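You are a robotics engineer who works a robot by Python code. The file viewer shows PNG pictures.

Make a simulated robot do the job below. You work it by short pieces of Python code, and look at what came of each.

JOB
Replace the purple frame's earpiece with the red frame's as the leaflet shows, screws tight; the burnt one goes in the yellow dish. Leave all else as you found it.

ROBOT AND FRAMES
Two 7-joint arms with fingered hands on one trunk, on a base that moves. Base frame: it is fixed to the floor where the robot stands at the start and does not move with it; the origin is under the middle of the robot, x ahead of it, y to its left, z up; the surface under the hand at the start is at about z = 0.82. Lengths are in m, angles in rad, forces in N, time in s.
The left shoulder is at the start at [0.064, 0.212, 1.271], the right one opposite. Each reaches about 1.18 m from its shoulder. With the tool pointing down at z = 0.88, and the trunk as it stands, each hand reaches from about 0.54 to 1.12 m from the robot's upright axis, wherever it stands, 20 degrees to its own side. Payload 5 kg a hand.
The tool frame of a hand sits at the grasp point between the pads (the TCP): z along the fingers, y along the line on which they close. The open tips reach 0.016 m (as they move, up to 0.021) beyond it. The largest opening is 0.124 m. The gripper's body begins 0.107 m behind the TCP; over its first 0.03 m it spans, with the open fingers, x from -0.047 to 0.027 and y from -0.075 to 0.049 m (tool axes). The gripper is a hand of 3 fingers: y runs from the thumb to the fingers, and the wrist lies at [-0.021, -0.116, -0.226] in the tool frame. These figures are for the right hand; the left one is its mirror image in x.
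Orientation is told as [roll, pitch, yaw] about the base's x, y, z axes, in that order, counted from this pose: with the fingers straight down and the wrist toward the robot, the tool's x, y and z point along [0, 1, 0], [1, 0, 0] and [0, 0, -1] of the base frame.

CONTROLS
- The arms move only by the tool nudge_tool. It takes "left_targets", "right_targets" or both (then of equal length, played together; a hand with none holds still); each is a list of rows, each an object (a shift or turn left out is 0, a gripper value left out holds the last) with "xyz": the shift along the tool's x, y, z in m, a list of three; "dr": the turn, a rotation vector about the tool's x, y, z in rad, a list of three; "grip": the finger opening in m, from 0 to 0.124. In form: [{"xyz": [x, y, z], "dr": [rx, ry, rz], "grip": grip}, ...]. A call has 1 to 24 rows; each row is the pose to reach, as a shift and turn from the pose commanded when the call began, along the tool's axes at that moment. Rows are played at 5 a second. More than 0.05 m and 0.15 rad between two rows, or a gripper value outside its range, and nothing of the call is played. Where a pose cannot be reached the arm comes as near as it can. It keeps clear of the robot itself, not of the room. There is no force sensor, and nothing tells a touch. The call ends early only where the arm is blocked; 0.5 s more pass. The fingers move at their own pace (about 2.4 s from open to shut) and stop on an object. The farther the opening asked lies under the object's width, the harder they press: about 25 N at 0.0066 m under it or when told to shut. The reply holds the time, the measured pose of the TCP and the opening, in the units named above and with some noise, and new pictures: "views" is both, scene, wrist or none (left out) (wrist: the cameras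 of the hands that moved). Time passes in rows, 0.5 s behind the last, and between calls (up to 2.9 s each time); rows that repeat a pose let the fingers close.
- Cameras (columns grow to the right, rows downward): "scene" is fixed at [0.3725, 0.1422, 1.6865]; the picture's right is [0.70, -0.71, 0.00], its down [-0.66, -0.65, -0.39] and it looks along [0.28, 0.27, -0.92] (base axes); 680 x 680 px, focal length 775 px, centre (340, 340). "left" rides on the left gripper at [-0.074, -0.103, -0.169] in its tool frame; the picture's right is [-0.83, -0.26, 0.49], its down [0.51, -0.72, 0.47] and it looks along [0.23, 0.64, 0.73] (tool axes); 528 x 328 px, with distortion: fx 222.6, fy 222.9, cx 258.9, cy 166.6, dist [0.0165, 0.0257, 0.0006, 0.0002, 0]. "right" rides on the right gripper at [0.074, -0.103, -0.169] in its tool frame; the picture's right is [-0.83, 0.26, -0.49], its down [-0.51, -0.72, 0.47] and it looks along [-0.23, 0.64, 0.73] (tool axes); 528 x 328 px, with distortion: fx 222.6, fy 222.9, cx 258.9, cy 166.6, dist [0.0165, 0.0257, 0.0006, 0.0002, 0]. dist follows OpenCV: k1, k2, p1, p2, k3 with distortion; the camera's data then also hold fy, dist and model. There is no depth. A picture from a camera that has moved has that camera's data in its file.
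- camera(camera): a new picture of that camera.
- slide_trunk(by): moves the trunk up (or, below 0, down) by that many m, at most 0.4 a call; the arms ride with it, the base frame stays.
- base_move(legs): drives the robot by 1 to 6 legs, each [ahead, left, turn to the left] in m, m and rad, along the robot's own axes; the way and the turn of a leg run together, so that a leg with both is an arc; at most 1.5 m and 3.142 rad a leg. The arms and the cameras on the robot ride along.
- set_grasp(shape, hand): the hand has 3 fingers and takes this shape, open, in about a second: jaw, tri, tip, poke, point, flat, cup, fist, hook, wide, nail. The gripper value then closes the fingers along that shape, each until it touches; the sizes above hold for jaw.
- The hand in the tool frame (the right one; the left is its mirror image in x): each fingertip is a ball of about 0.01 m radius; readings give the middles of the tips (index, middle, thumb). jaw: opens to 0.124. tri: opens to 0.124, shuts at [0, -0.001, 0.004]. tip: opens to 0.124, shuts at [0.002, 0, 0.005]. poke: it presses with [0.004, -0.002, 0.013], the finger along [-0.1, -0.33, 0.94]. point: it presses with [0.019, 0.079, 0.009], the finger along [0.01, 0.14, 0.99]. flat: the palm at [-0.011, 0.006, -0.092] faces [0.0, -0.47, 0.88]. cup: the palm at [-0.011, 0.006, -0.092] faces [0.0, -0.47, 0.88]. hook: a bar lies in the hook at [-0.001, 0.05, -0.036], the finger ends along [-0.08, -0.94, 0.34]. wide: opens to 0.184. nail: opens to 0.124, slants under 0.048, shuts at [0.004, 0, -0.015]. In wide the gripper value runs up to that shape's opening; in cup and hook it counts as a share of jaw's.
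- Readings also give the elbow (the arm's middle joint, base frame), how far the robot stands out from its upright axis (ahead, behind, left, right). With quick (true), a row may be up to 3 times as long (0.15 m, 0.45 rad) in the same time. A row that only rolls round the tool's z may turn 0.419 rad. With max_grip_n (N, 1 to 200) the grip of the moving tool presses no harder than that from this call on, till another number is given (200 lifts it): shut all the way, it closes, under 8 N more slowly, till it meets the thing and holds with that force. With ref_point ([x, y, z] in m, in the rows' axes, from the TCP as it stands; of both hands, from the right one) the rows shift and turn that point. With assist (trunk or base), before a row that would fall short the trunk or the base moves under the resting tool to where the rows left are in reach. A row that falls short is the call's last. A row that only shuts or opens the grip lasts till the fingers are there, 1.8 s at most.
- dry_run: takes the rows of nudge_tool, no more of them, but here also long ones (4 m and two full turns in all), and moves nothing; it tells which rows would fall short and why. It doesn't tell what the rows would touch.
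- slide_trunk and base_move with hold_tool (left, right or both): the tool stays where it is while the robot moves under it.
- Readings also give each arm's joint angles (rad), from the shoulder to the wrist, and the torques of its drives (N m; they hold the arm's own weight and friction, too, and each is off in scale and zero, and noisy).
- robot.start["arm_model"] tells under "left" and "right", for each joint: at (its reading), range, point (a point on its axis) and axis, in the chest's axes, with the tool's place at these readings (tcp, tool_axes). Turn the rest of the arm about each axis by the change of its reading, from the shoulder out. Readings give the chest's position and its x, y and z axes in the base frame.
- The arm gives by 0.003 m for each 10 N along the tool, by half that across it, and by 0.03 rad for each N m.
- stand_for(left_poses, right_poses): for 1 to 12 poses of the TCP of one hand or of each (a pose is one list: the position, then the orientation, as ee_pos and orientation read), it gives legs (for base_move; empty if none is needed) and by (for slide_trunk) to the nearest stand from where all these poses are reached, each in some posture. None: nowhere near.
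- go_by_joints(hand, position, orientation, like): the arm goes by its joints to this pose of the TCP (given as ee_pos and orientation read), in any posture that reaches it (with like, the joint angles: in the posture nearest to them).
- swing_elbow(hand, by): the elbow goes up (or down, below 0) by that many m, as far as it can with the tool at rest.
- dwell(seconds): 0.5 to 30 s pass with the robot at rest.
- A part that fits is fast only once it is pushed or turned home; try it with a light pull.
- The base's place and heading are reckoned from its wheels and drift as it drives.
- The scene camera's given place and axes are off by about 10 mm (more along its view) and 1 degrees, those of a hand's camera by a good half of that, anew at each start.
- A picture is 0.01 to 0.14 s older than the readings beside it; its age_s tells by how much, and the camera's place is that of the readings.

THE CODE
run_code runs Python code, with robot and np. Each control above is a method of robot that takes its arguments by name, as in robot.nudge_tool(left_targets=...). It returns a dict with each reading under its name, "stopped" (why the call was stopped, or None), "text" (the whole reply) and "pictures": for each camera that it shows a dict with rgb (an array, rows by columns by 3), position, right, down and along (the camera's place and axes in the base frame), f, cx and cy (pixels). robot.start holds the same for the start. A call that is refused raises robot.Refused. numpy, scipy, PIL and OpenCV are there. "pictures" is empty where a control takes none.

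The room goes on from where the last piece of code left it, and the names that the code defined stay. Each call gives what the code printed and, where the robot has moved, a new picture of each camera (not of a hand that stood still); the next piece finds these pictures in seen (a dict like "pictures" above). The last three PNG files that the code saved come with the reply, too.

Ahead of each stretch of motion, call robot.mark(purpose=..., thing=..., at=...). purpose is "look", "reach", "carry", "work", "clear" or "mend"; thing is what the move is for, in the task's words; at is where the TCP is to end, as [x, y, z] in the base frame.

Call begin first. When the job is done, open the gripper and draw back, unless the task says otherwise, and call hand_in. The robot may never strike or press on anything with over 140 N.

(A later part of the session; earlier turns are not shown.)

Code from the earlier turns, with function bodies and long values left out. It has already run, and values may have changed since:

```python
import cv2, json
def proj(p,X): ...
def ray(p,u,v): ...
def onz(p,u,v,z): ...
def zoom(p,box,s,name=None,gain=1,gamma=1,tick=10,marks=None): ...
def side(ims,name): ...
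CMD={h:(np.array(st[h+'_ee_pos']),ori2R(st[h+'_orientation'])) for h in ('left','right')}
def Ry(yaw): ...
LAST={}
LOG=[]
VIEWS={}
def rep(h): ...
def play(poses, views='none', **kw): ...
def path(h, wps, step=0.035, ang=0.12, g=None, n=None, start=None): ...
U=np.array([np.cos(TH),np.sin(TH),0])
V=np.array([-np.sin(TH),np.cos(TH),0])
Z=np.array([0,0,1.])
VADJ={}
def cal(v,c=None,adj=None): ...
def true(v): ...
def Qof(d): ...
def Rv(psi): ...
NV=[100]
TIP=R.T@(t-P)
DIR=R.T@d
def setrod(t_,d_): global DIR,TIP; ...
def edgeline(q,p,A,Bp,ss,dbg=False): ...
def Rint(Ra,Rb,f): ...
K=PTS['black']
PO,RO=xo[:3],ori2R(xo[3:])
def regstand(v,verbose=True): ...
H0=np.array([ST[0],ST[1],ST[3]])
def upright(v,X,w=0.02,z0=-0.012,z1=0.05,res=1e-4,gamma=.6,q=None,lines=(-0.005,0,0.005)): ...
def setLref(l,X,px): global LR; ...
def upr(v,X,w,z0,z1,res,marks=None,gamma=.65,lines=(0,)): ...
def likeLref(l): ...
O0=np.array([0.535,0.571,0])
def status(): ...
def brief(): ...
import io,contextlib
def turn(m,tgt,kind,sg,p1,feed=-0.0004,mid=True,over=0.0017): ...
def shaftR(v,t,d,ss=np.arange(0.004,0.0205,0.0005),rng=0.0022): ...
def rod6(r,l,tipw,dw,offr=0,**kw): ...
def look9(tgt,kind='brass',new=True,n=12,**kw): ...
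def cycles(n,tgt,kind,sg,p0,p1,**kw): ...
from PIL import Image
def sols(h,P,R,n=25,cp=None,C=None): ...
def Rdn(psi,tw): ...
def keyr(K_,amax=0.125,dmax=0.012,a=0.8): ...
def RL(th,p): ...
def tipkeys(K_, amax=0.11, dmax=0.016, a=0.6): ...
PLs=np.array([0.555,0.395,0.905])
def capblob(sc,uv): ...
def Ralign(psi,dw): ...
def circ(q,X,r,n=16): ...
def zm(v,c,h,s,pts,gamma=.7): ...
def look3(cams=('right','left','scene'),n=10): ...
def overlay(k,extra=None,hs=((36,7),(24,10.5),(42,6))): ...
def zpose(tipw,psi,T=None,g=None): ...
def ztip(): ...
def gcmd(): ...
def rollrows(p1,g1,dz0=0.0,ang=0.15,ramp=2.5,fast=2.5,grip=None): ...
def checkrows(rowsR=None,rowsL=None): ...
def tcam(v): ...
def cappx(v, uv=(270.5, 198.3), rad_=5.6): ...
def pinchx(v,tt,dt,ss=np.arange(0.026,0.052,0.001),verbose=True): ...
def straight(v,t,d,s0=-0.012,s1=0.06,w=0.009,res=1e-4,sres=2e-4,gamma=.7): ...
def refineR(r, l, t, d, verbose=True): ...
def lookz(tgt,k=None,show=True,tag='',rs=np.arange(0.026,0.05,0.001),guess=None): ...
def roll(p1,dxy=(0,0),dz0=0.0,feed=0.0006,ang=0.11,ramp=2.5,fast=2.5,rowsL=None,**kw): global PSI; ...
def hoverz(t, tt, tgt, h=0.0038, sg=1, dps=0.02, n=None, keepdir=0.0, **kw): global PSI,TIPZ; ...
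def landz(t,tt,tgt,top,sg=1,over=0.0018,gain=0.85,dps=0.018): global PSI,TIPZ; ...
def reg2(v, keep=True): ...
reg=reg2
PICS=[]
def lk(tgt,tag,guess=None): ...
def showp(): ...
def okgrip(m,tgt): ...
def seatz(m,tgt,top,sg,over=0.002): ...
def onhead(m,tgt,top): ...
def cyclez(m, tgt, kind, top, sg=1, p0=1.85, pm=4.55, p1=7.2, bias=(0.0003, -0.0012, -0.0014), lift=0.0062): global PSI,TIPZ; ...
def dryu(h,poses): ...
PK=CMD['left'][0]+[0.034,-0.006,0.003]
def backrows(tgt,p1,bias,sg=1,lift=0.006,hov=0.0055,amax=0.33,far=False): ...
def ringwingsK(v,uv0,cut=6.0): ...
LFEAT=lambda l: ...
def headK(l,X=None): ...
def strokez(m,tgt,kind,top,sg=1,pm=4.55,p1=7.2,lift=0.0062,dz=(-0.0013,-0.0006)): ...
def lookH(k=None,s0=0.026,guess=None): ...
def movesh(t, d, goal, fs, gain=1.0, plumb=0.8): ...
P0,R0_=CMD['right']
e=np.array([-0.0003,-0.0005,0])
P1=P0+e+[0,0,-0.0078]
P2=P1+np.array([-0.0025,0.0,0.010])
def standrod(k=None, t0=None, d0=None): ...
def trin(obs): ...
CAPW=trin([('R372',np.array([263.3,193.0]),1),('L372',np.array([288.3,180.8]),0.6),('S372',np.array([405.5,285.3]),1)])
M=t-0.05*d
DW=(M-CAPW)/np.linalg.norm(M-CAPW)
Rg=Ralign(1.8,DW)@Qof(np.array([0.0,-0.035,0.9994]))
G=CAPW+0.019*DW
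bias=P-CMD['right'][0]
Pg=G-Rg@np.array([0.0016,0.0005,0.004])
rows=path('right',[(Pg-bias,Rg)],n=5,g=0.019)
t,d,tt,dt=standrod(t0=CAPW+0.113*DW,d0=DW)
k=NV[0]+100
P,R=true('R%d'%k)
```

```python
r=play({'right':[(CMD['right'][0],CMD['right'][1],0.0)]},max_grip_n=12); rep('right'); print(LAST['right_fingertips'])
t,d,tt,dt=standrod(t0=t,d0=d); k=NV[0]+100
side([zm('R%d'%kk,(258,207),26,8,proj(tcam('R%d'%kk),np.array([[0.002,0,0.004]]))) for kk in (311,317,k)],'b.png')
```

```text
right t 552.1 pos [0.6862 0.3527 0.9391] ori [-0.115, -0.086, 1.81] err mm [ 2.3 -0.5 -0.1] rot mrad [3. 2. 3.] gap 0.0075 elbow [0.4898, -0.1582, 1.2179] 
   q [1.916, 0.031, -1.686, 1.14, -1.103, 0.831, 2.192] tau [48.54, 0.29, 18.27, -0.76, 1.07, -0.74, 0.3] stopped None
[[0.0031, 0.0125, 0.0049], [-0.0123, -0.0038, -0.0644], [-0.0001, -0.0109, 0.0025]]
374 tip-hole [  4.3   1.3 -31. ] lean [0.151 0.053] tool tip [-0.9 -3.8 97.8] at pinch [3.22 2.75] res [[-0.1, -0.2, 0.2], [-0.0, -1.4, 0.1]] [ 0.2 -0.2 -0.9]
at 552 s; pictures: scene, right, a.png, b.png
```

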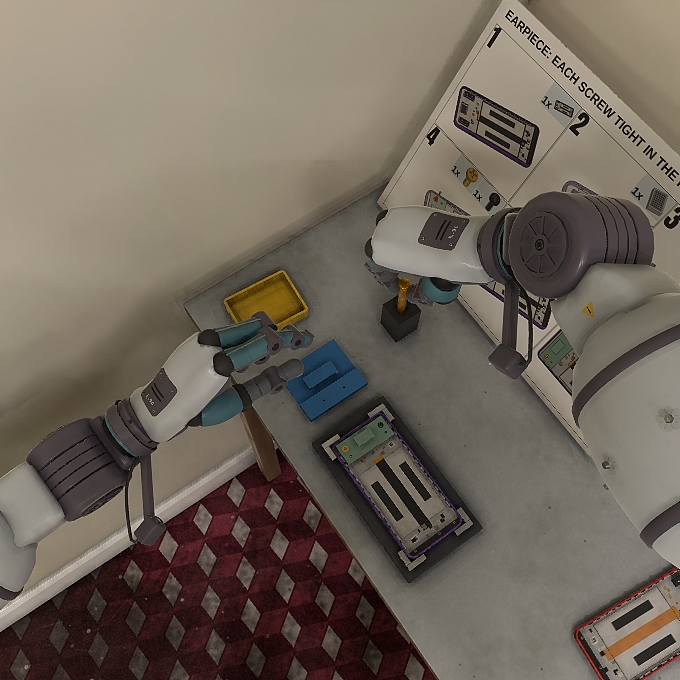

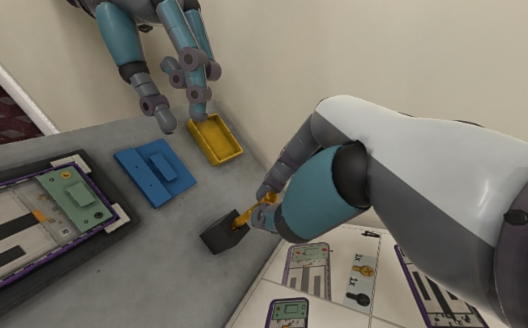

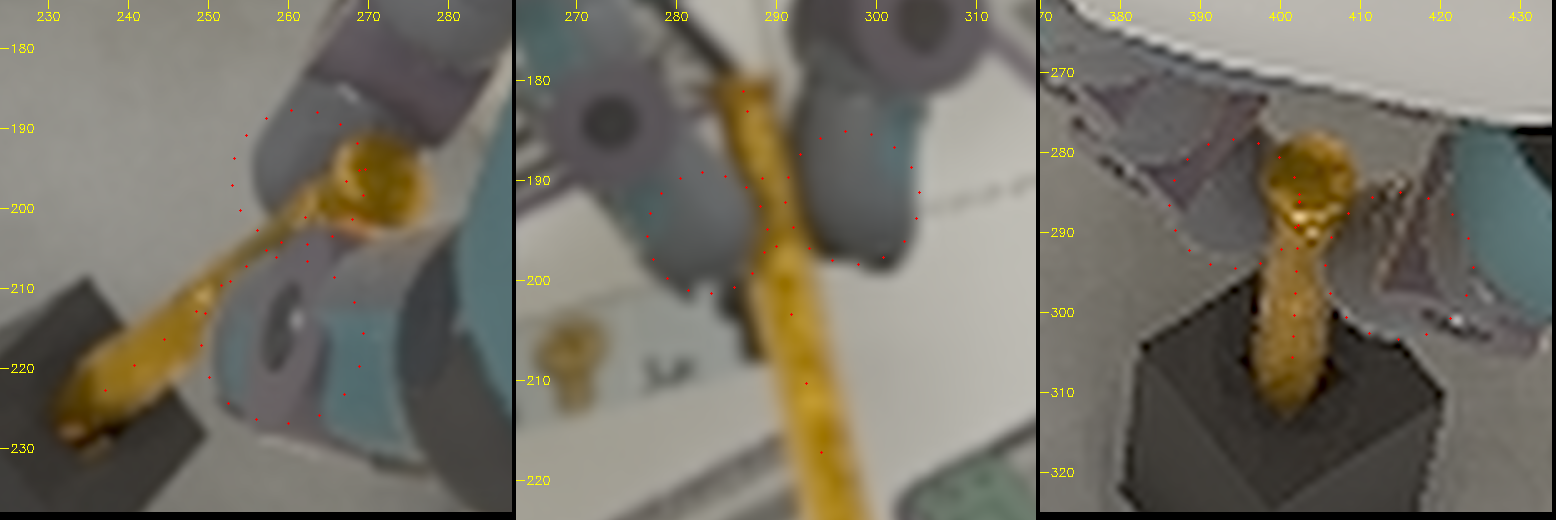

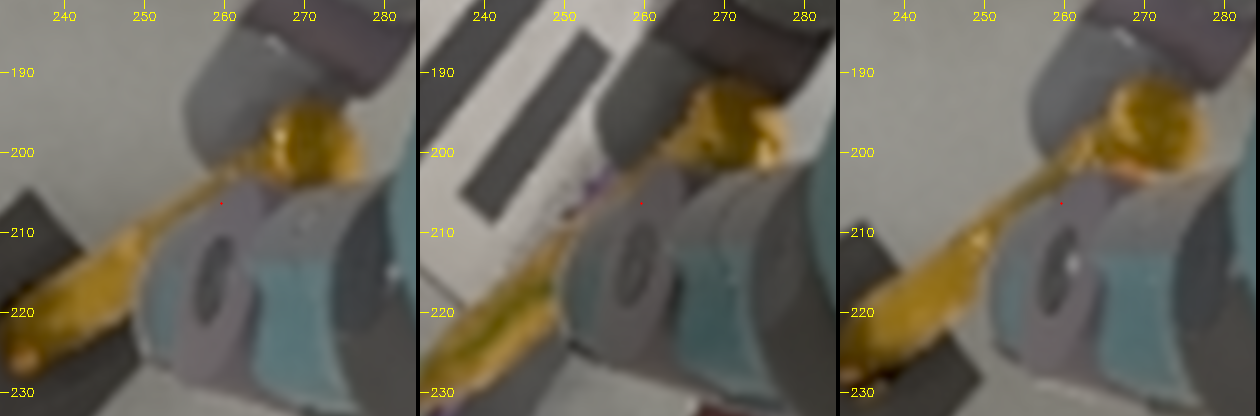

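```python
GP=np.array([0.0018,0.0,0.004]); tt=np.array([0.0008,-0.0048,0.0975]); dn=tt-GP; dn/=np.linalg.norm(dn); setrod(tt,dn); TIPZ=TIP.copy()
P0,R0_=CMD['right']; R1=Rv(1.85); PH=K+[0,0,0.0095]-R1@tt
wps=[(P0-0.024*DW,R0_),(P0-0.043*DW,R0_),(np.array([0.648,0.318,P0[2]+0.046]),Rint(R0_,R1,0.5)),(np.array([0.60,0.288,PH[2]+0.018]),Rint(R0_,R1,0.92)),(PH,R1)]
rowsR=path('right',wps,step=0.014); n=len(rowsR)
rl=path('left',[(PK,CMD['left'][1])],n=8); rowsL=[(CMD['left'][0],CMD['left'][1],None)]*(n-8)+rl
print(n,np.round([(p+Rr@tt-H0)*1e3 for p,Rr,g in rowsR[:8]],1).tolist()); assert checkrows(rowsR,rowsL)>0.02
robot.mark(purpose='carry',thing='screwdriver',at=[float(x) for x in PH])
r=play({'right':rowsR,'left':rowsL},max_grip_n=16); PSI=1.85; rep('right'); rep('left'); print(LAST['right_fingertips'])
k=look3(('right','left'),12); VADJ['L%d'%k]=VADJ[LR].copy(); uv=proj(cal('L%d'%k),K); px=ringwingsK('L%d'%k,uv+[-1,1]); print(uv,px); setLref('L%d'%k,K,px)
m=lookz(K,k); headK('L%d'%k)
```

```text
15 [[0.1, 0.6, -22.4], [-0.9, -0.0, -13.0], [-1.9, -0.8, -1.8], [-3.0, -1.6, 11.2], [-7.4, -5.6, 13.8], [-18.5, -16.7, 14.9], [-32.6, -30.1, 15.3], [-45.2, -40.3, 15.2]]
hands 0.052 room R [0.121 0.303 0.123] L [0.047 0.587 0.033] err 0.000 0.000 end R [ 1.98  0.2  -1.74  1.49 -1.1   0.84  2.37  1.25] L [0.25 0.59 0.02 1.88 0.36 0.19 0.46 0.87]
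right t 555.7 pos [0.5834 0.282  0.9478] ori [0.013, -0.051, 1.845] err mm [ 0.7 -2.5 -1. ] rot mrad [-1.  2. -5.] gap 0.0082 elbow [0.4875, -0.2441, 1.2428] 
   q [1.974, 0.206, -1.74, 1.492, -1.105, 0.838, 2.372] tau [44.89, 0.8, 20.38, -0.58, 1.32, -0.44, 0.44] stopped None
left t 555.7 pos [0.655  0.3807 0.9041] ori [-0.538, -1.135, 0.249] err mm [ 1.1 -2.4 -0.2] rot mrad [3. 6. 2.] gap 0.0255 elbow [-0.024, 0.5021, 0.8692] 
   q [0.255, 0.583, 0.017, 1.88, 0.36, 0.175, 0.452] tau [13.31, 19.36, 9.87, 15.41, 0.18, 1.8, 0.0] stopped None
[[0.0031, 0.0125, 0.0049], [-0.0115, -0.003, -0.0712], [-0.0001, -0.0109, 0.0025]]
[477.0203 306.7006] [477.3618 304.062 ]
[ 0.8  1.   0.5  0.1 -0.  -0. ] [-0.0, 0.0]
 375 t 555.7 psi 1.85 5 rms 0.14 [-0.1  1.1 -3.5  0.2 -0.5  0.9] 
  tip-tgt [-1.53 -3.    9.11] lean [-0.027 -0.018] tip in tool [ 3.5 -5.5 93.6] at pinch [1.7 0.1] true-cmd [ 0.9 -1.5 -4.3] gap 0.0082
L375 darkest 1.34 top 2.58
at 556 s; pictures: scene, right, left, a.png
```

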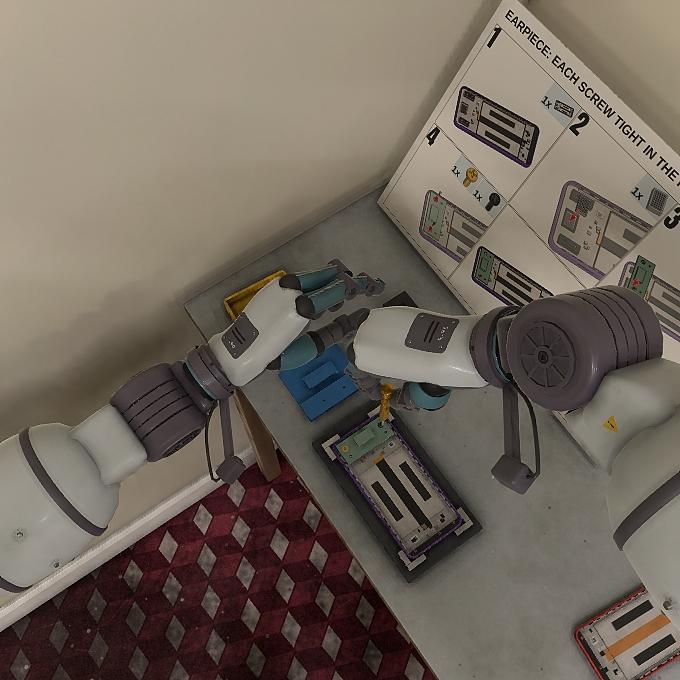

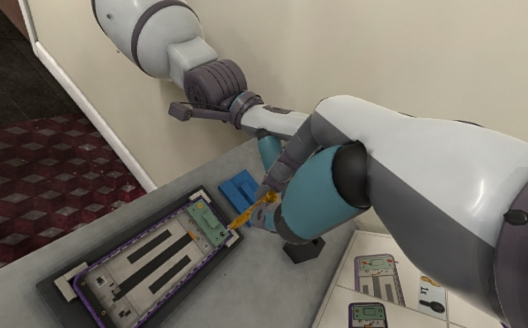

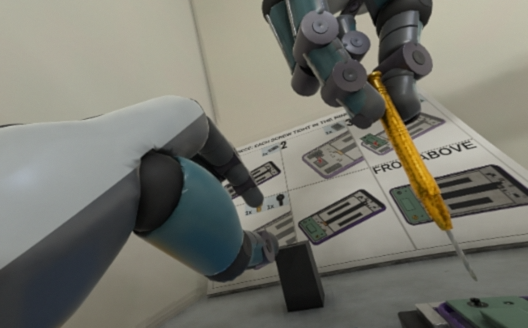

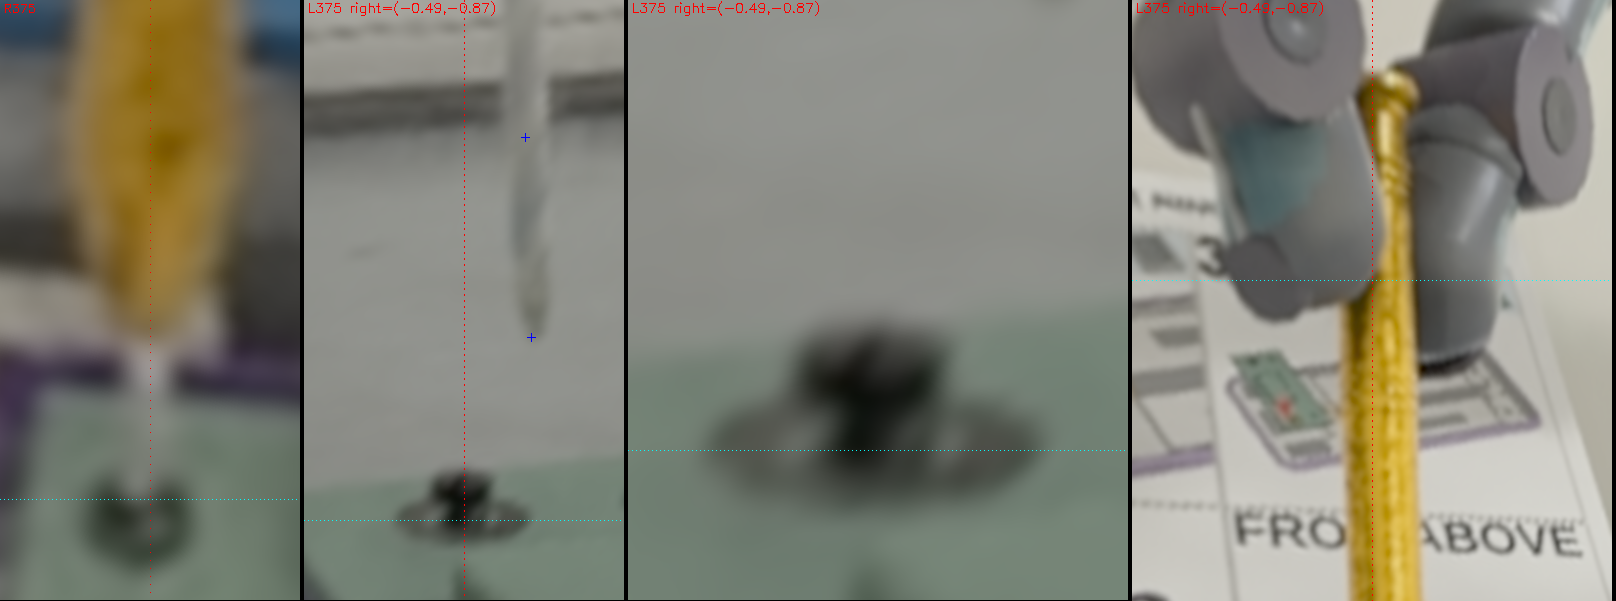

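```python
top=0.0019; hk=[375]
m=strokez(m,K,'black',top,dz=(-0.001,-0.0004))
if m is not None: k=NV[0]+100; hk.append(k); top=headK('L%d'%k)[1]-0.0007
print(LAST['right_fingertips']); showp()
side([upr('L%d'%kk,K,0.0036,-0.0015,0.0045,2e-5,None,lines=(0,),gamma=.5) for kk in hk],'b.png')
```

```text
hover  376 t557 psi 1.91 tip [1.1 0.2 4.3] tool [ 3.  -5.3 95.3] pinch [1.  1.2] bias [ 1.5 -1.6 -2.2] lean [-0.001 -0.004] el 1.24 q6 0.85
land   377 t558 psi 1.96 tip [-0.8  0.2  1.9] tool [ 3.4 -5.7 94.7] pinch [1.3 0.9] bias [ 0.7 -1.  -0.8] lean [-0.007 -0.007] el 1.22 q6 0.90
turn   378 t563 psi 4.55 tip [ 0.4 -0.4  2.4] tool [ 2.6 -6.1 94.1] pinch [1.2 1. ] bias [ 2.3 -2.4  0.6] lean [-0.009  0.015] el 1.27 q6 2.01
turn   379 t568 psi 7.20 tip [-1.8  1.5  2.3] tool [ 5.4 -6.3 93.4] pinch [0.1 2.7] bias [ 1.4 -0.2  0.8] lean [-0.055 -0.002] el 1.25 q6 0.85
lift   380 t569 psi 7.20 tip [-1.9  0.3  4.6] tool [ 5.4 -6.7 93.4] pinch [-1.3  3. ] bias [ 1.5 -1.1 -3.1] lean [-0.074  0.002] el 1.26 q6 0.86
L380 darkest 1.66 top 2.90
[[0.0026, 0.0127, 0.0049], [-0.0115, -0.003, -0.0712], [0.0001, -0.0098, 0.003]]
at 569 s; pictures: scene, right, a.png, b.png
```

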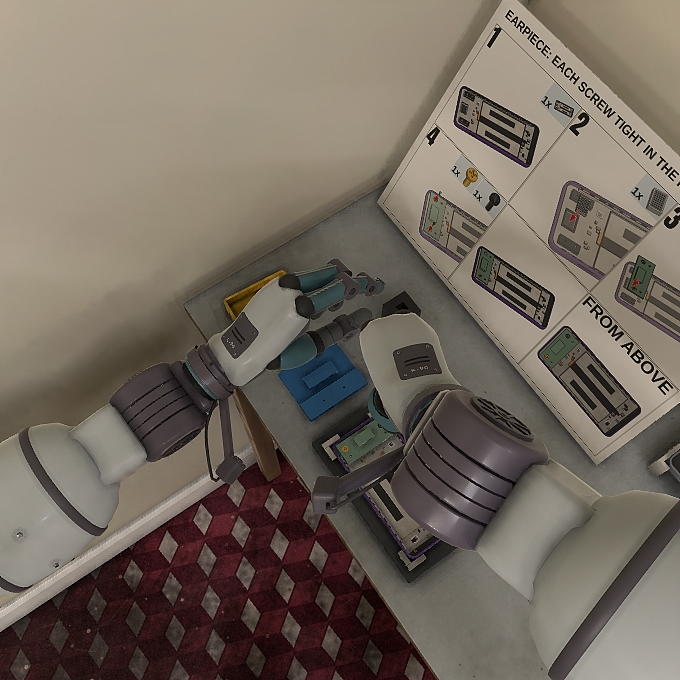

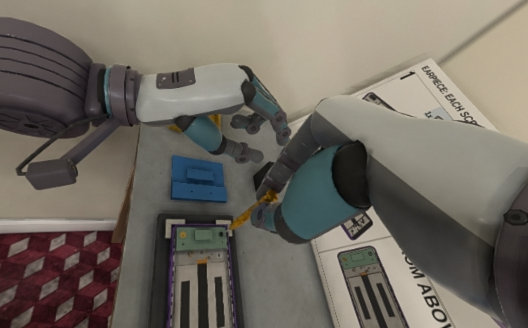

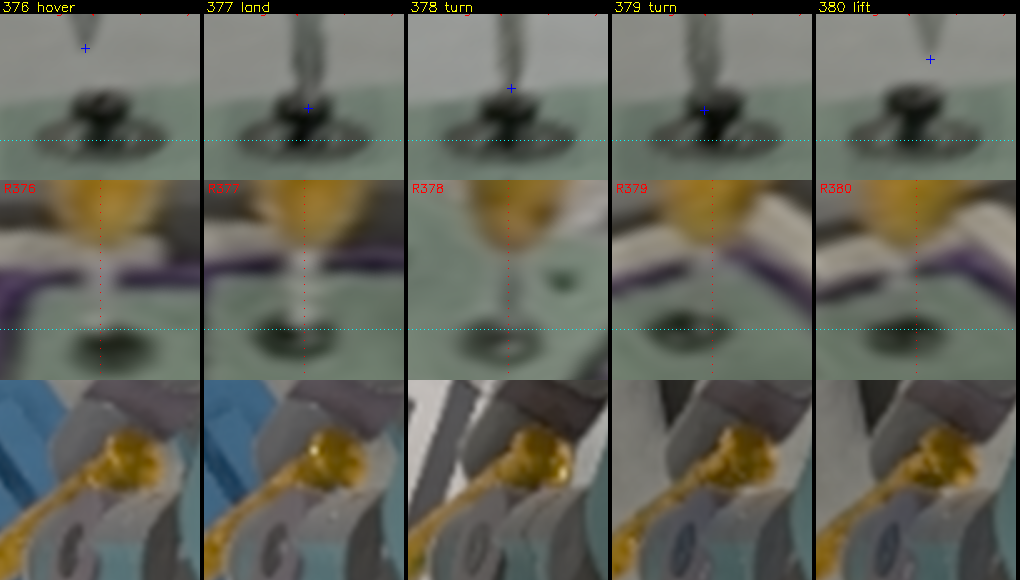

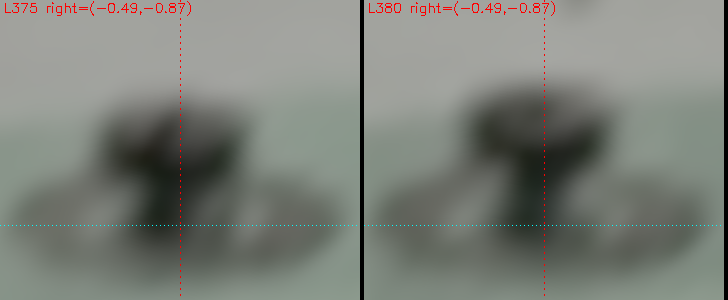

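```python
m=(m[0],m[1],np.array([0.0034,-0.0058,0.0943]),m[3])
def cyclez(m,tgt,kind,top,sg=1,p0=1.85,pm=4.55,p1=7.2,bias=(0.0003,-0.0012,-0.0014),lift=0.0062,dz=(-0.001,-0.0004)):
    global PSI,TIPZ
    setrod(m[2],DIR); TIPZ=TIP.copy()
    rows=backrows(tgt,p0,np.array(bias),sg,hov=top+0.0026)
    robot.mark(purpose='work',thing=kind+' screw',at=[float(x) for x in rows[-1][0]])
    r=play({'right':rows},quick=True); PSI=p0
    if r['stopped']: return None
    m=lk(tgt,'back'); return strokez(m,tgt,kind,top,sg,pm,p1,lift,dz)
m=cyclez(m,K,'black',top,bias=(0.0005,-0.0012,-0.0024))
if m is not None: k=NV[0]+100; hk.append(k); top=headK('L%d'%k)[1]-0.0007
print(LAST['right_fingertips']); showp()
side([upr('L%d'%kk,K,0.0036,-0.0015,0.0045,2e-5,None,lines=(0,),gamma=.5) for kk in hk],'b.png')
```

```text
back   381 t574 psi 1.85 tip [-2.4  1.4  3.5] tool [ 5.  -3.3 95.4] pinch [1.7 0.1] bias [ 0.4 -1.8 -2.7] lean [-0.025  0.024] el 1.26 q6 0.75
hover  382 t575 psi 1.91 tip [ 0.3 -0.7  3.6] tool [ 5.6 -3.5 94.8] pinch [ 2.3 -0.7] bias [ 1.2 -2.1 -3.9] lean [-0.004  0.006] el 1.26 q6 0.80
land   383 t576 psi 1.96 tip [0.1 0.4 2.3] tool [ 5.4 -4.  95.1] pinch [ 2.1 -0.5] bias [ 0.8 -1.2 -1.5] lean [0.    0.001] el 1.25 q6 0.84
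turn   384 t581 psi 4.55 tip [-0.3  0.2  2.9] tool [ 5.5 -4.1 95. ] pinch [1.4 0.6] bias [ 2.  -1.6  0.5] lean [0.001 0.016] el 1.26 q6 2.01
turn   385 t587 psi 7.20 tip [-4.7  0.1  0.4] tool [ 9.6 -6.6 93.8] pinch [0.2 2.2] bias [ 1.4 -1.1 -2.1] lean [-0.092 -0.003] el 1.26 q6 0.87
OFF HEAD at the end
lift   386 t588 psi 7.20 tip [-2.  -0.4  5.8] tool [ 6.8 -5.7 93.4] pinch [1.1 1.1] bias [ 1.4 -0.6 -3.4] lean [-0.047 -0.008] el 1.26 q6 0.87
L386 darkest 1.78 top 3.02
[[0.0033, 0.0122, 0.0034], [-0.0115, -0.003, -0.0712], [0.0019, -0.011, 0.0031]]
at 588 s; pictures: scene, a.png, b.png
```

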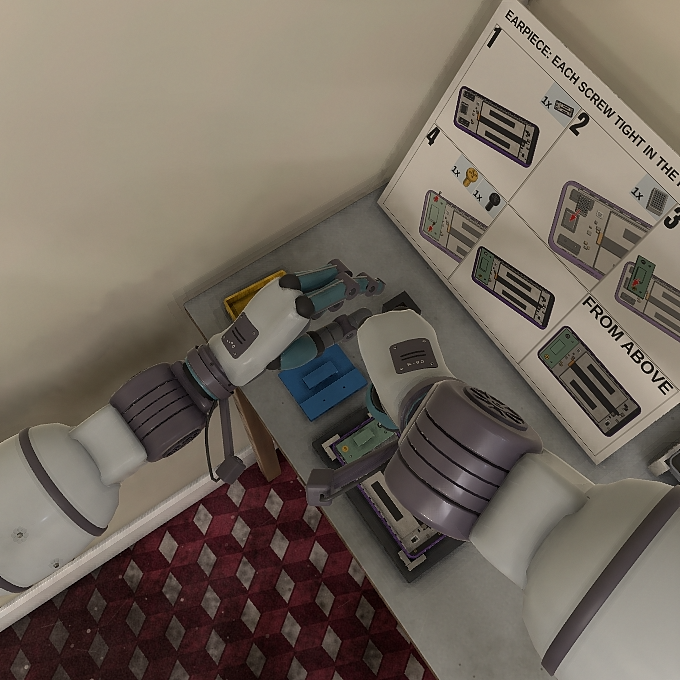

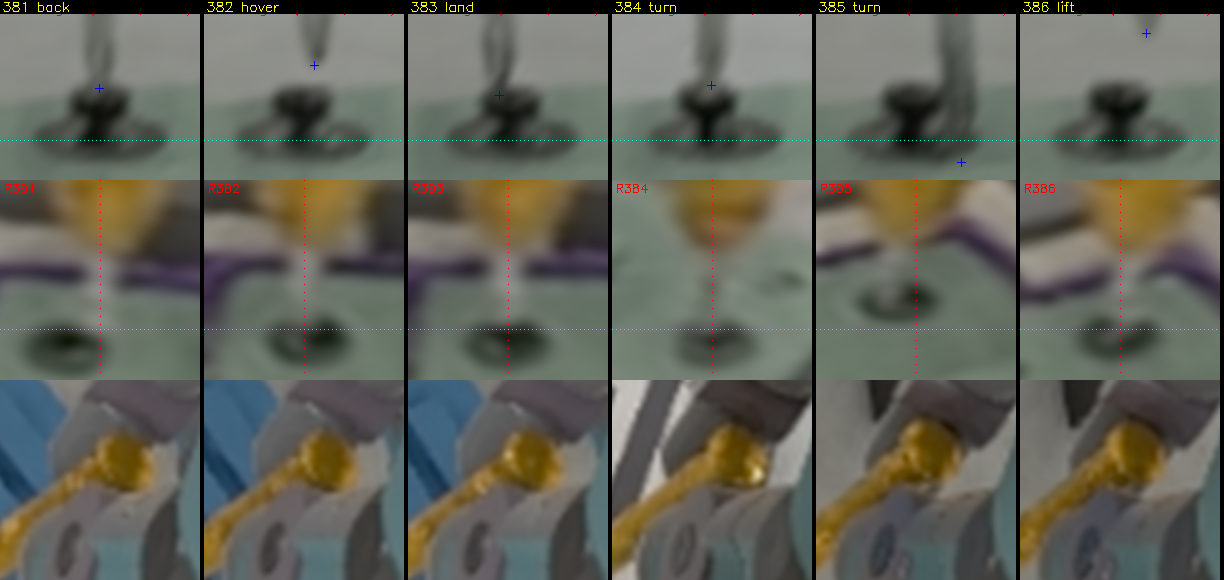

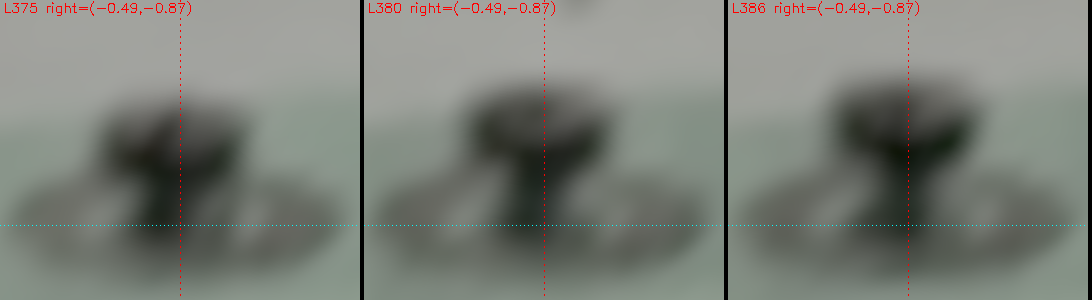

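```python
setrod(np.array([0.006,-0.0042,0.0948]),DIR); TIPZ=TIP.copy()
rows=backrows(K,1.85,np.array([0.0008,-0.0018,-0.003]),1,hov=top+0.0026,lift=0.004)
robot.mark(purpose='work',thing='black screw',at=[float(x) for x in rows[-1][0]])
r=play({'right':rows},quick=True); PSI=1.85; m=lk(K,'back'); k=NV[0]+100; headK('L%d'%k); PICS.clear()
ks=(344,366,376,382,k)
ims=[zm('R%d'%kk,(258,207),26,5.5,proj(tcam('R%d'%kk),np.array([[0.002,0,0.004]]))) for kk in ks]
im2=[upright('L%d'%kk,K+[0,0,0.093],w=0.02,z0=-0.025,z1=0.035,res=1.4e-4,lines=(0,)) for kk in ks]
Image.fromarray(np.vstack([np.hstack([i[:,:286] for i in ims]),np.hstack([i[:,:286] for i in im2])])).save('a.png'); print(LAST['right_fingertips'])
```

```text
Traceback (most recent call last):
  File "code323", line 4, in lk
    with contextlib.redirect_stdout(io.StringIO()): t,d,tt,dt=lookz(tgt,show=False,guess=guess)
                                                              ~~~~~^^^^^^^^^^^^^^^^^^^^^^^^^^^^
  File "code302", line 9, in lookz
    t,d=_rod6(r,l,t0,d0,0,rs=rs); t,d=refineR(r,l,t,d,False); tt,dt=R.T@(t-P),R.T@d; g=tt+dt*(GP[2]-tt[2])/dt[2]
        ~~~~~^^^^^^^^^^^^^^^^^^^
  File "code146", line 23, in rod6
    p1=shiftplane(qr,edgeline(qr,VIEWS[r],tipw,tipw-dw,rs),tipw,dw,offr); p2=edgeline(ql,VIEWS[l],tipw,tipw-dw,ls)
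                     ~~~~~~~~^^^^^^^^^^^^^^^^^^^^^^^^^^^^^
  File "code79", line 10, in edgeline
    ok=w.sum(1)>2; c=np.polyfit(ss[ok],(w*tt).sum(1)[ok]/w.sum(1)[ok],1); ss=ss[ok]
                     ~~~~~~~~~~^^^^^^^^^^^^^^^^^^^^^^^^^^^^^^^^^^^^^^^^^
TypeError: expected non-empty vector for x
at 593 s; pictures: scene, right
```

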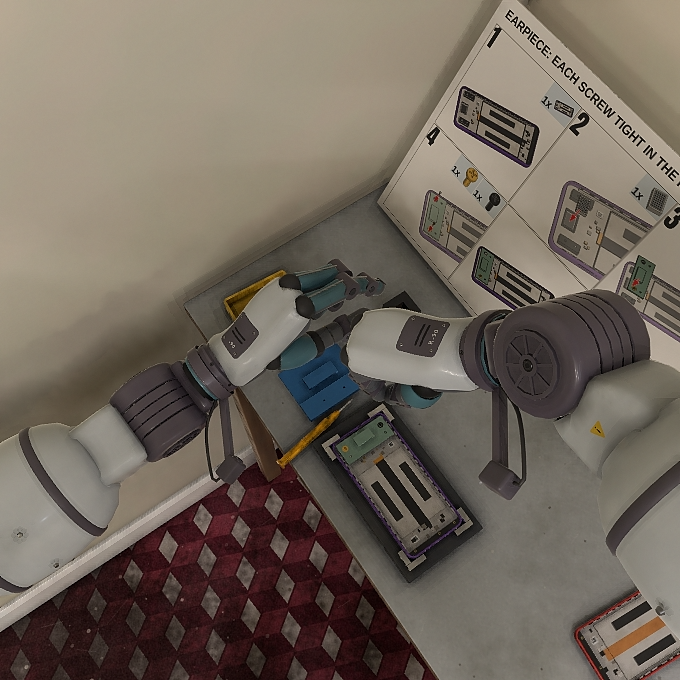

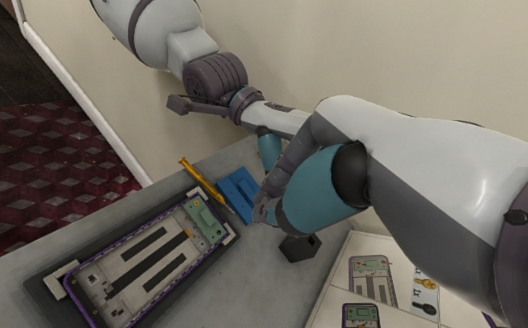

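```python
k=look3(n=14); reg('R%d'%k); reg('S%d'%k); likeLref('L%d'%k); headK('L%d'%k); print(k)
side([zoom(VIEWS['S%d'%k],(265,370,405,480),7,tick=10,gamma=.7)],'a.png')
side([zoom(VIEWS['R%d'%k],(165,145,265,245),7,tick=10,gamma=.7),zoom(VIEWS['L%d'%k],(330,230,528,328),3.5,tick=20,gamma=.6)],'b.png')
side([upr('L%d'%kk,K,0.0036,-0.0015,0.0045,2e-5,None,lines=(0,),gamma=.5) for kk in (386,k)],'c.png')
```

```text
R388 ['brass', 'black', 'pinb', 'pink', 'hole1', 'hole2', 'sp1', 'sp4'] n 8 rms 0.15 [ 0.4 -0.5 -2.4  0.1  0.  -1.6]
S388 ['black', 'pinb', 'pink', 'hole1', 'hole2', 'sp1', 'sp2', 'sp3', 'sp4', 'strB'] n 10 rms 0.17 [0. 0. 0. 0. 0. 0.]
L388 darkest 1.80 top 3.02
388
at 593 s; pictures: a.png, b.png, c.png
```

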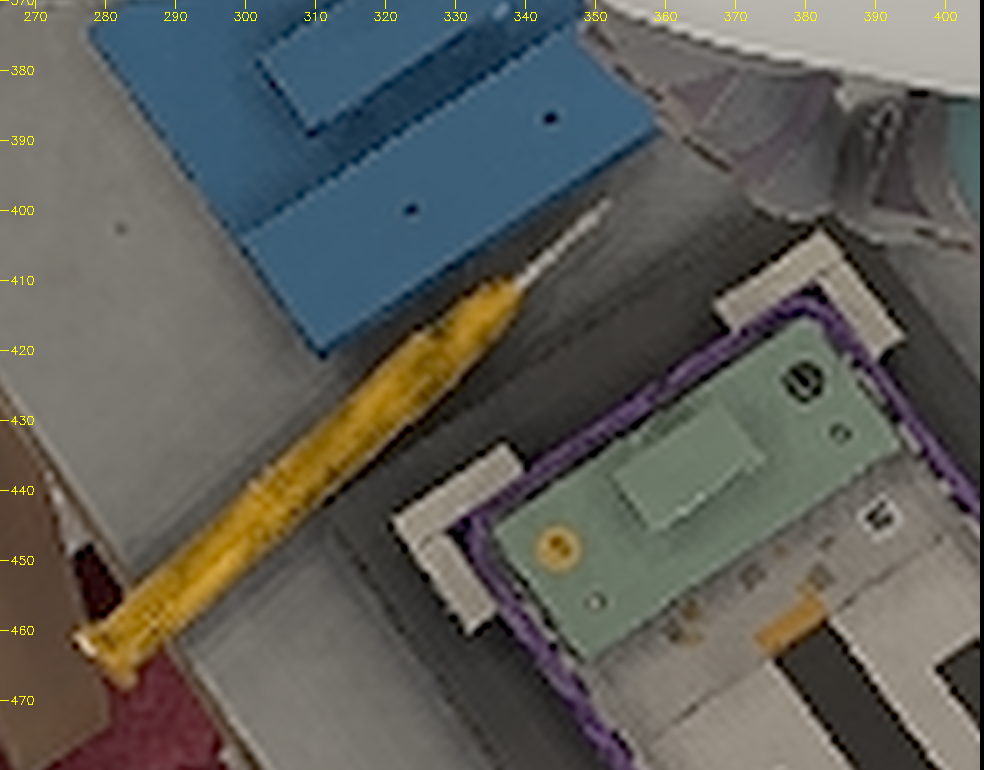

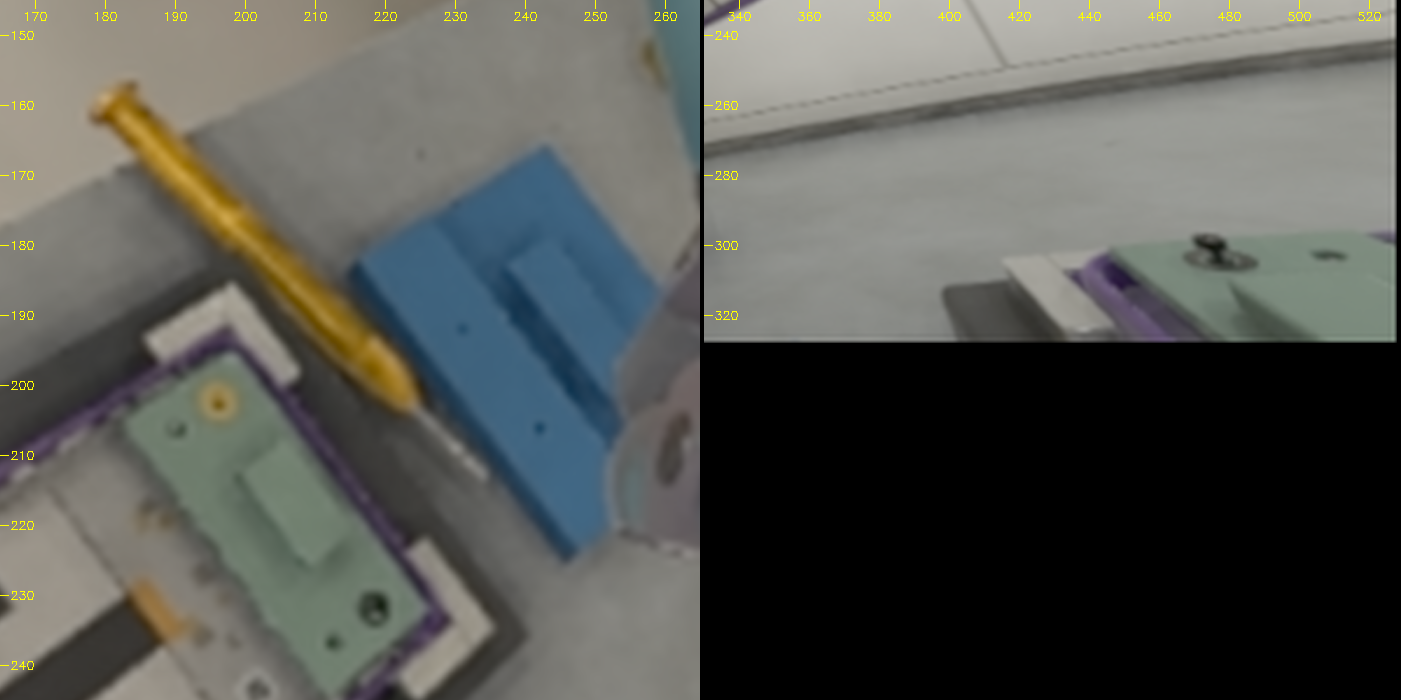

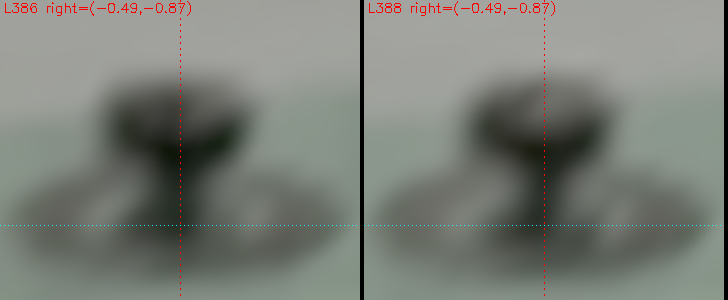

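```python
tipw=trin([('R388',np.array([234.5,213.3]),1),('S388',np.array([352.2,398.6]),1)])
conew=trin([('R388',np.array([224.0,203.2]),1),('S388',np.array([339.0,410.8]),1)])
capw=trin([('R388',np.array([181.0,159.7]),1),('S388',np.array([280.0,464.3]),1)])
print(np.linalg.norm(tipw-capw),np.linalg.norm(tipw-conew),(tipw-capw)/np.linalg.norm(tipw-capw))
for X in (tipw,conew,capw): print('U,V',np.round([(X-O0)@U,(X-O0)@V],4))
qs=cal('S388')
for nm,uv,z in (('holder near-left top',(311.5,446),0.83),('holder base',(311.5,446),0.82),('rest corner',(310.7,420.8),0.828),('rest far',(359.5,388.3),0.828),('clamp',(321.5,444.7),0.842),('edge',(292,463),0.82)):
    X=onz(qs,*uv,z); print(nm,np.round(X,4),np.round([(X-O0)@U,(X-O0)@V],4))
print(O0,U,V)
print(cal('R388')['position'],qs['position'])
```

```text
[0.5856 0.3317 0.8249] [[-0.11, -0.05], [0.09, -0.14]]
[0.564  0.3322 0.8246] [[0.14, 0.05], [-0.08, 0.17]]
[0.4732 0.3355 0.8246] [[-0.0, -0.0], [0.0, -0.0]]
0.11248292567889756 0.02161714954003576 [ 0.9994 -0.0343  0.0027]
U,V [ 0.0915 -0.2268]
U,V [ 0.0701 -0.2301]
U,V [-0.0199 -0.2426]
holder near-left top [0.5118 0.3242 0.83  ] [ 0.0202 -0.2471]
holder base [0.5135 0.3263 0.82  ] [ 0.0215 -0.2447]
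rest corner [0.5323 0.3462 0.828 ] [ 0.0365 -0.2218]
rest far [0.5996 0.3337 0.828 ] [ 0.105  -0.2225]
clamp [0.5187 0.3148 0.842 ] [ 0.0285 -0.2552]
edge [0.4843 0.328  0.82  ] [-0.0076 -0.2481]
[0.535 0.571 0.   ] [ 0.9847 -0.1741  0.    ] [0.1741 0.9847 0.    ]
[0.5364 0.148  1.1132] [0.3698 0.1438 1.6796]
at 593 s; pictures: none, as the robot has not moved
```

```python
import inspect
status(); print(GP,TIP,DIR,TIPZ,PSI,PO,PK,PLs)
```

```text
t 592.8 base [-0.0519, 0.0263, 0.003] out [0.763, 0.26, 0.559, 0.351] chest [-0.0067, 0.0298, 1.2742] pitch 0.43 travel [-0.457, 0.106] None
  left [0.6551, 0.3807, 0.9042] [-0.537, -1.135, 0.247] q [0.255, 0.581, 0.017, 1.88, 0.36, 0.173, 0.45] el [-0.0249, 0.505, 0.867] [0.05  0.586 0.031 0.072 0.781]
  right [0.5844, 0.2869, 0.9452] [-0.034, -0.037, 1.848] q [2.012, 0.197, -1.792, 1.515, -1.114, 0.777, 2.375] el [0.4902, -0.237, 1.2625] [0.203 0.316 0.12  0.189 0.945]
[0.0018 0.     0.004 ] [ 0.006  -0.0042  0.0948] [ 0.0352 -0.0358  0.9987] [ 0.006  -0.0042  0.0948] 1.85 [0.6199 0.3891 0.9013] [0.6539 0.3831 0.9043] [0.555 0.395 0.905]
at 593 s; pictures: none, as the robot has not moved
```

```python
k=look3(); 
Image.fromarray(VIEWS['S%d'%k]['fl'].clip(0,255).astype(np.uint8)).save('s.png')
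side([zoom(VIEWS['R%d'%k],(0,0,528,328),2,gamma=.7,tick=50)],'r.png'); side([zoom(VIEWS['L%d'%k],(0,0,528,328),2,gamma=.7,tick=50)],'l.png'); print(k)
```

```text
389
at 593 s; pictures: s.png, r.png, l.png
```

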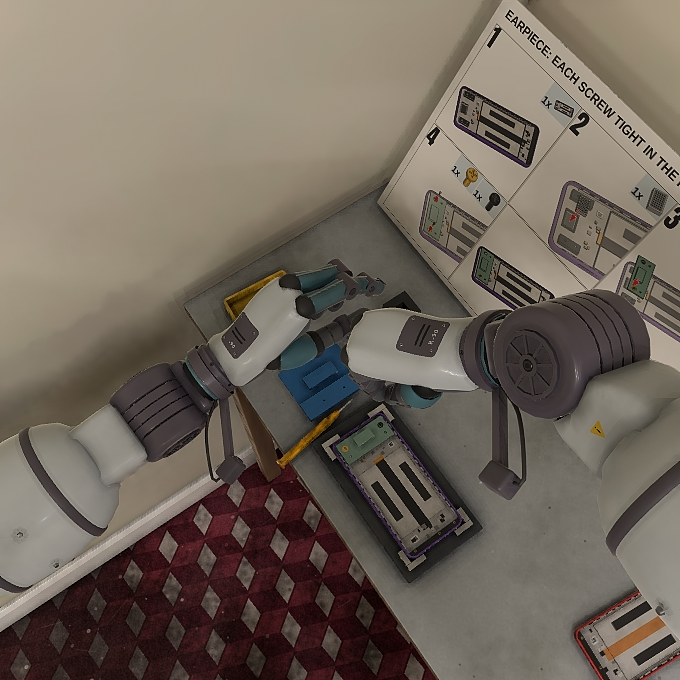

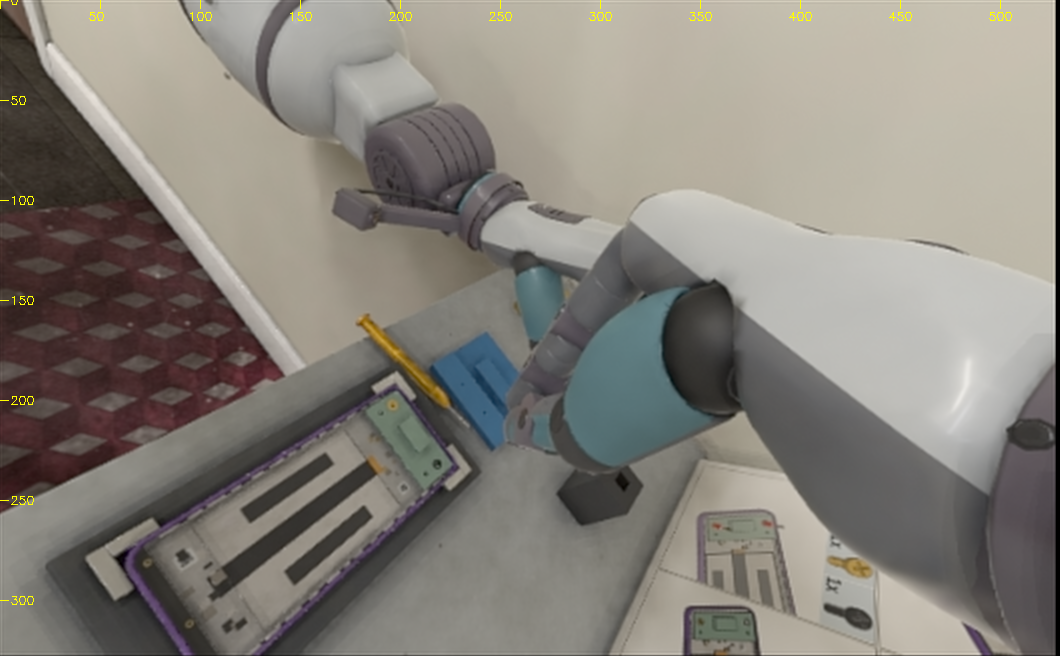

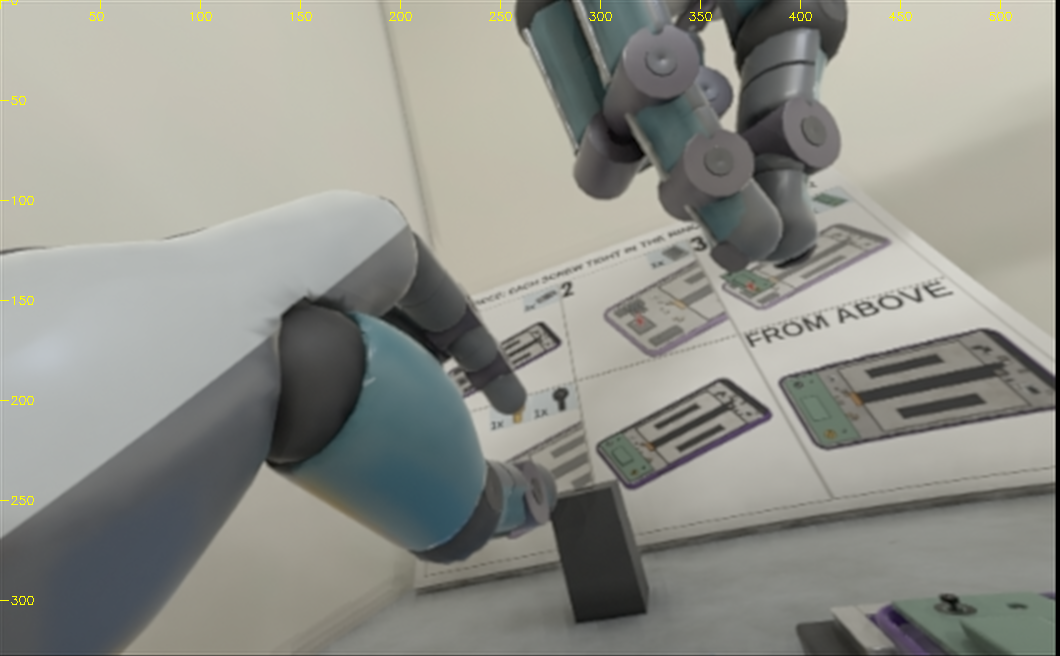

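```python
sync_keep={h:CMD[h] for h in CMD}
print(CMD['left'][0],CMD['right'][0],cal('L389')['position'],np.round(RO,2))
cpN=np.array(LAST['chest position']); CN=np.array(LAST['chest axes']).T
reg('R389'); VADJ['S389']=np.zeros(6)
Xd=np.array([[0.5856,0.3317,0.8249],[0.564,0.3322,0.8246],[0.4732,0.3355,0.8246],[0.495,0.3347,0.8246]])
side([zm('R389',np.round(proj(cal('R389'),Xd[3]+[0.03,0,0])),40,8,proj(cal('R389'),Xd)),zm('S389',np.round(proj(cal('S389'),Xd[3]+[0.03,0,0])),48,7,proj(cal('S389'),Xd))],'a.png')
# earlier nail pick-ups in the log
for i,l in enumerate(LOG):
    if l.get('right_ee_pos',[0,0,1])[2]<0.822 and l['right_ee_pos'][2]>0.7: print(i,l['t'],l['right_ee_pos'],l['right_orientation'],l['right_finger_gap'],l.get('right_fingertips'))
```

```text
[0.6539 0.3831 0.9043] [0.5824 0.2874 0.9446] [0.4523 0.3545 0.8926] [[ 0.24  0.4   0.88]
 [ 0.95  0.11 -0.31]
 [-0.22  0.91 -0.36]]
R389 ['brass', 'black', 'pinb', 'pink', 'hole1', 'hole2', 'sp1', 'sp4'] n 8 rms 0.15 [ 0.4 -0.6 -2.4  0.1  0.  -1.6]
57 156.7 [0.6698, 0.1812, 0.8148] [-0.003, -0.004, -0.156] 0.0208 [[0.0051, 0.0199, -0.0138], [-0.0125, -0.0046, -0.0568], [0.0035, -0.0207, -0.0164]]
58 158.0 [0.6698, 0.1816, 0.8144] [-0.002, -0.004, -0.156] 0.0027 [[0.0064, 0.0092, -0.0148], [-0.0131, -0.0057, -0.0607], [0.0029, -0.0137, -0.0186]]
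60 160.4 [0.6683, 0.1816, 0.8193] [-0.003, -0.004, -0.156] 0.0 [[0.0094, 0.0081, -0.0137], [-0.0124, -0.0022, -0.0714], [0.0033, -0.0111, -0.0169]]
61 161.0 [0.6708, 0.1817, 0.8195] [-0.002, -0.004, -0.156] 0.0 [[0.0063, 0.0083, -0.0139], [-0.0133, -0.0031, -0.072], [0.0041, -0.0133, -0.0164]]
at 593 s; pictures: a.png
```

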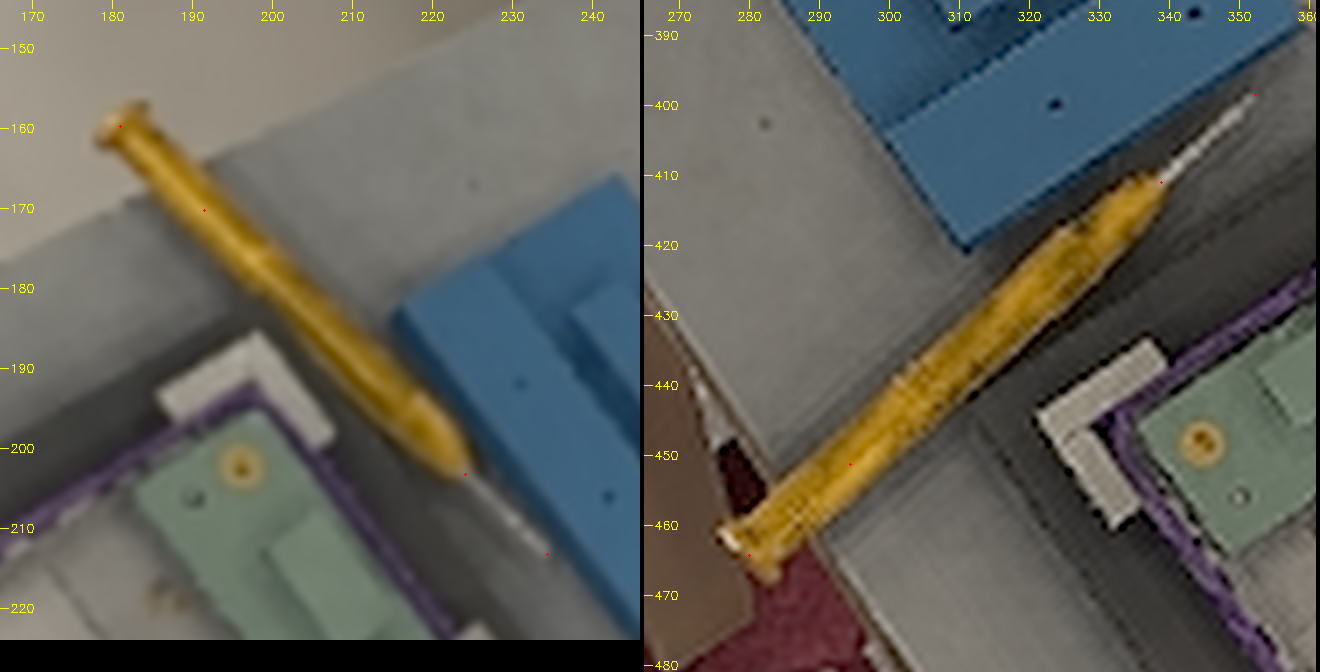

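```python
def topv(v,c,h,z,res=1e-4,marks=(),gamma=.7,grid=0.01):
    q=cal(v); xs=np.arange(h,-h,-res); X=np.zeros((len(xs),len(xs),3)); X[...,0]=c[0]+xs[:,None]; X[...,1]=c[1]+xs[None,:]; X[...,2]=z
    uv=proj(q,X).astype(np.float32); im=cv2.remap(VIEWS[v]['fl'].astype(np.float32),uv[...,0],uv[...,1],cv2.INTER_LANCZOS4); im=np.ascontiguousarray((np.clip(im/255,0,1)**gamma*255).astype(np.uint8))
    if grid:
        for x in np.arange(np.ceil((c[0]-h)/grid)*grid,c[0]+h,grid):
            r=int(round((c[0]+h-x)/res)); cv2.line(im,(0,r),(6,r),(255,255,0),1); cv2.putText(im,'%.3f'%x,(8,r+4),0,.35,(255,255,0),1)
            for y in np.arange(np.ceil((c[1]-h)/grid)*grid,c[1]+h,grid): cv2.circle(im,(int(round((c[1]+h-y)/res)),r),1,(0,255,255),-1)
        for y in np.arange(np.ceil((c[1]-h)/grid)*grid,c[1]+h,grid):
            r=int(round((c[1]+h-y)/res)); cv2.line(im,(r,0),(r,6),(255,255,0),1); cv2.putText(im,'%.3f'%y,(r-16,18),0,.35,(255,255,0),1)
    for m in marks: cv2.drawMarker(im,(int(round((c[1]+h-m[1])/res)),int(round((c[0]+h-m[0])/res))),(255,0,0),cv2.MARKER_CROSS,9,1)
    cv2.putText(im,'%s z=%.4f'%(v,z),(3,im.shape[0]-5),0,.45,(255,0,0),1); return im
side([topv('S389',(0.505,0.33),0.045,0.820,1.5e-4),topv('R389',(0.505,0.33),0.045,0.820,1.5e-4)],'a.png')
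side([topv('S389',(0.505,0.33),0.045,0.830,1.5e-4),topv('R389',(0.505,0.33),0.045,0.830,1.5e-4)],'b.png')
```

```text
at 593 s; pictures: a.png, b.png
```

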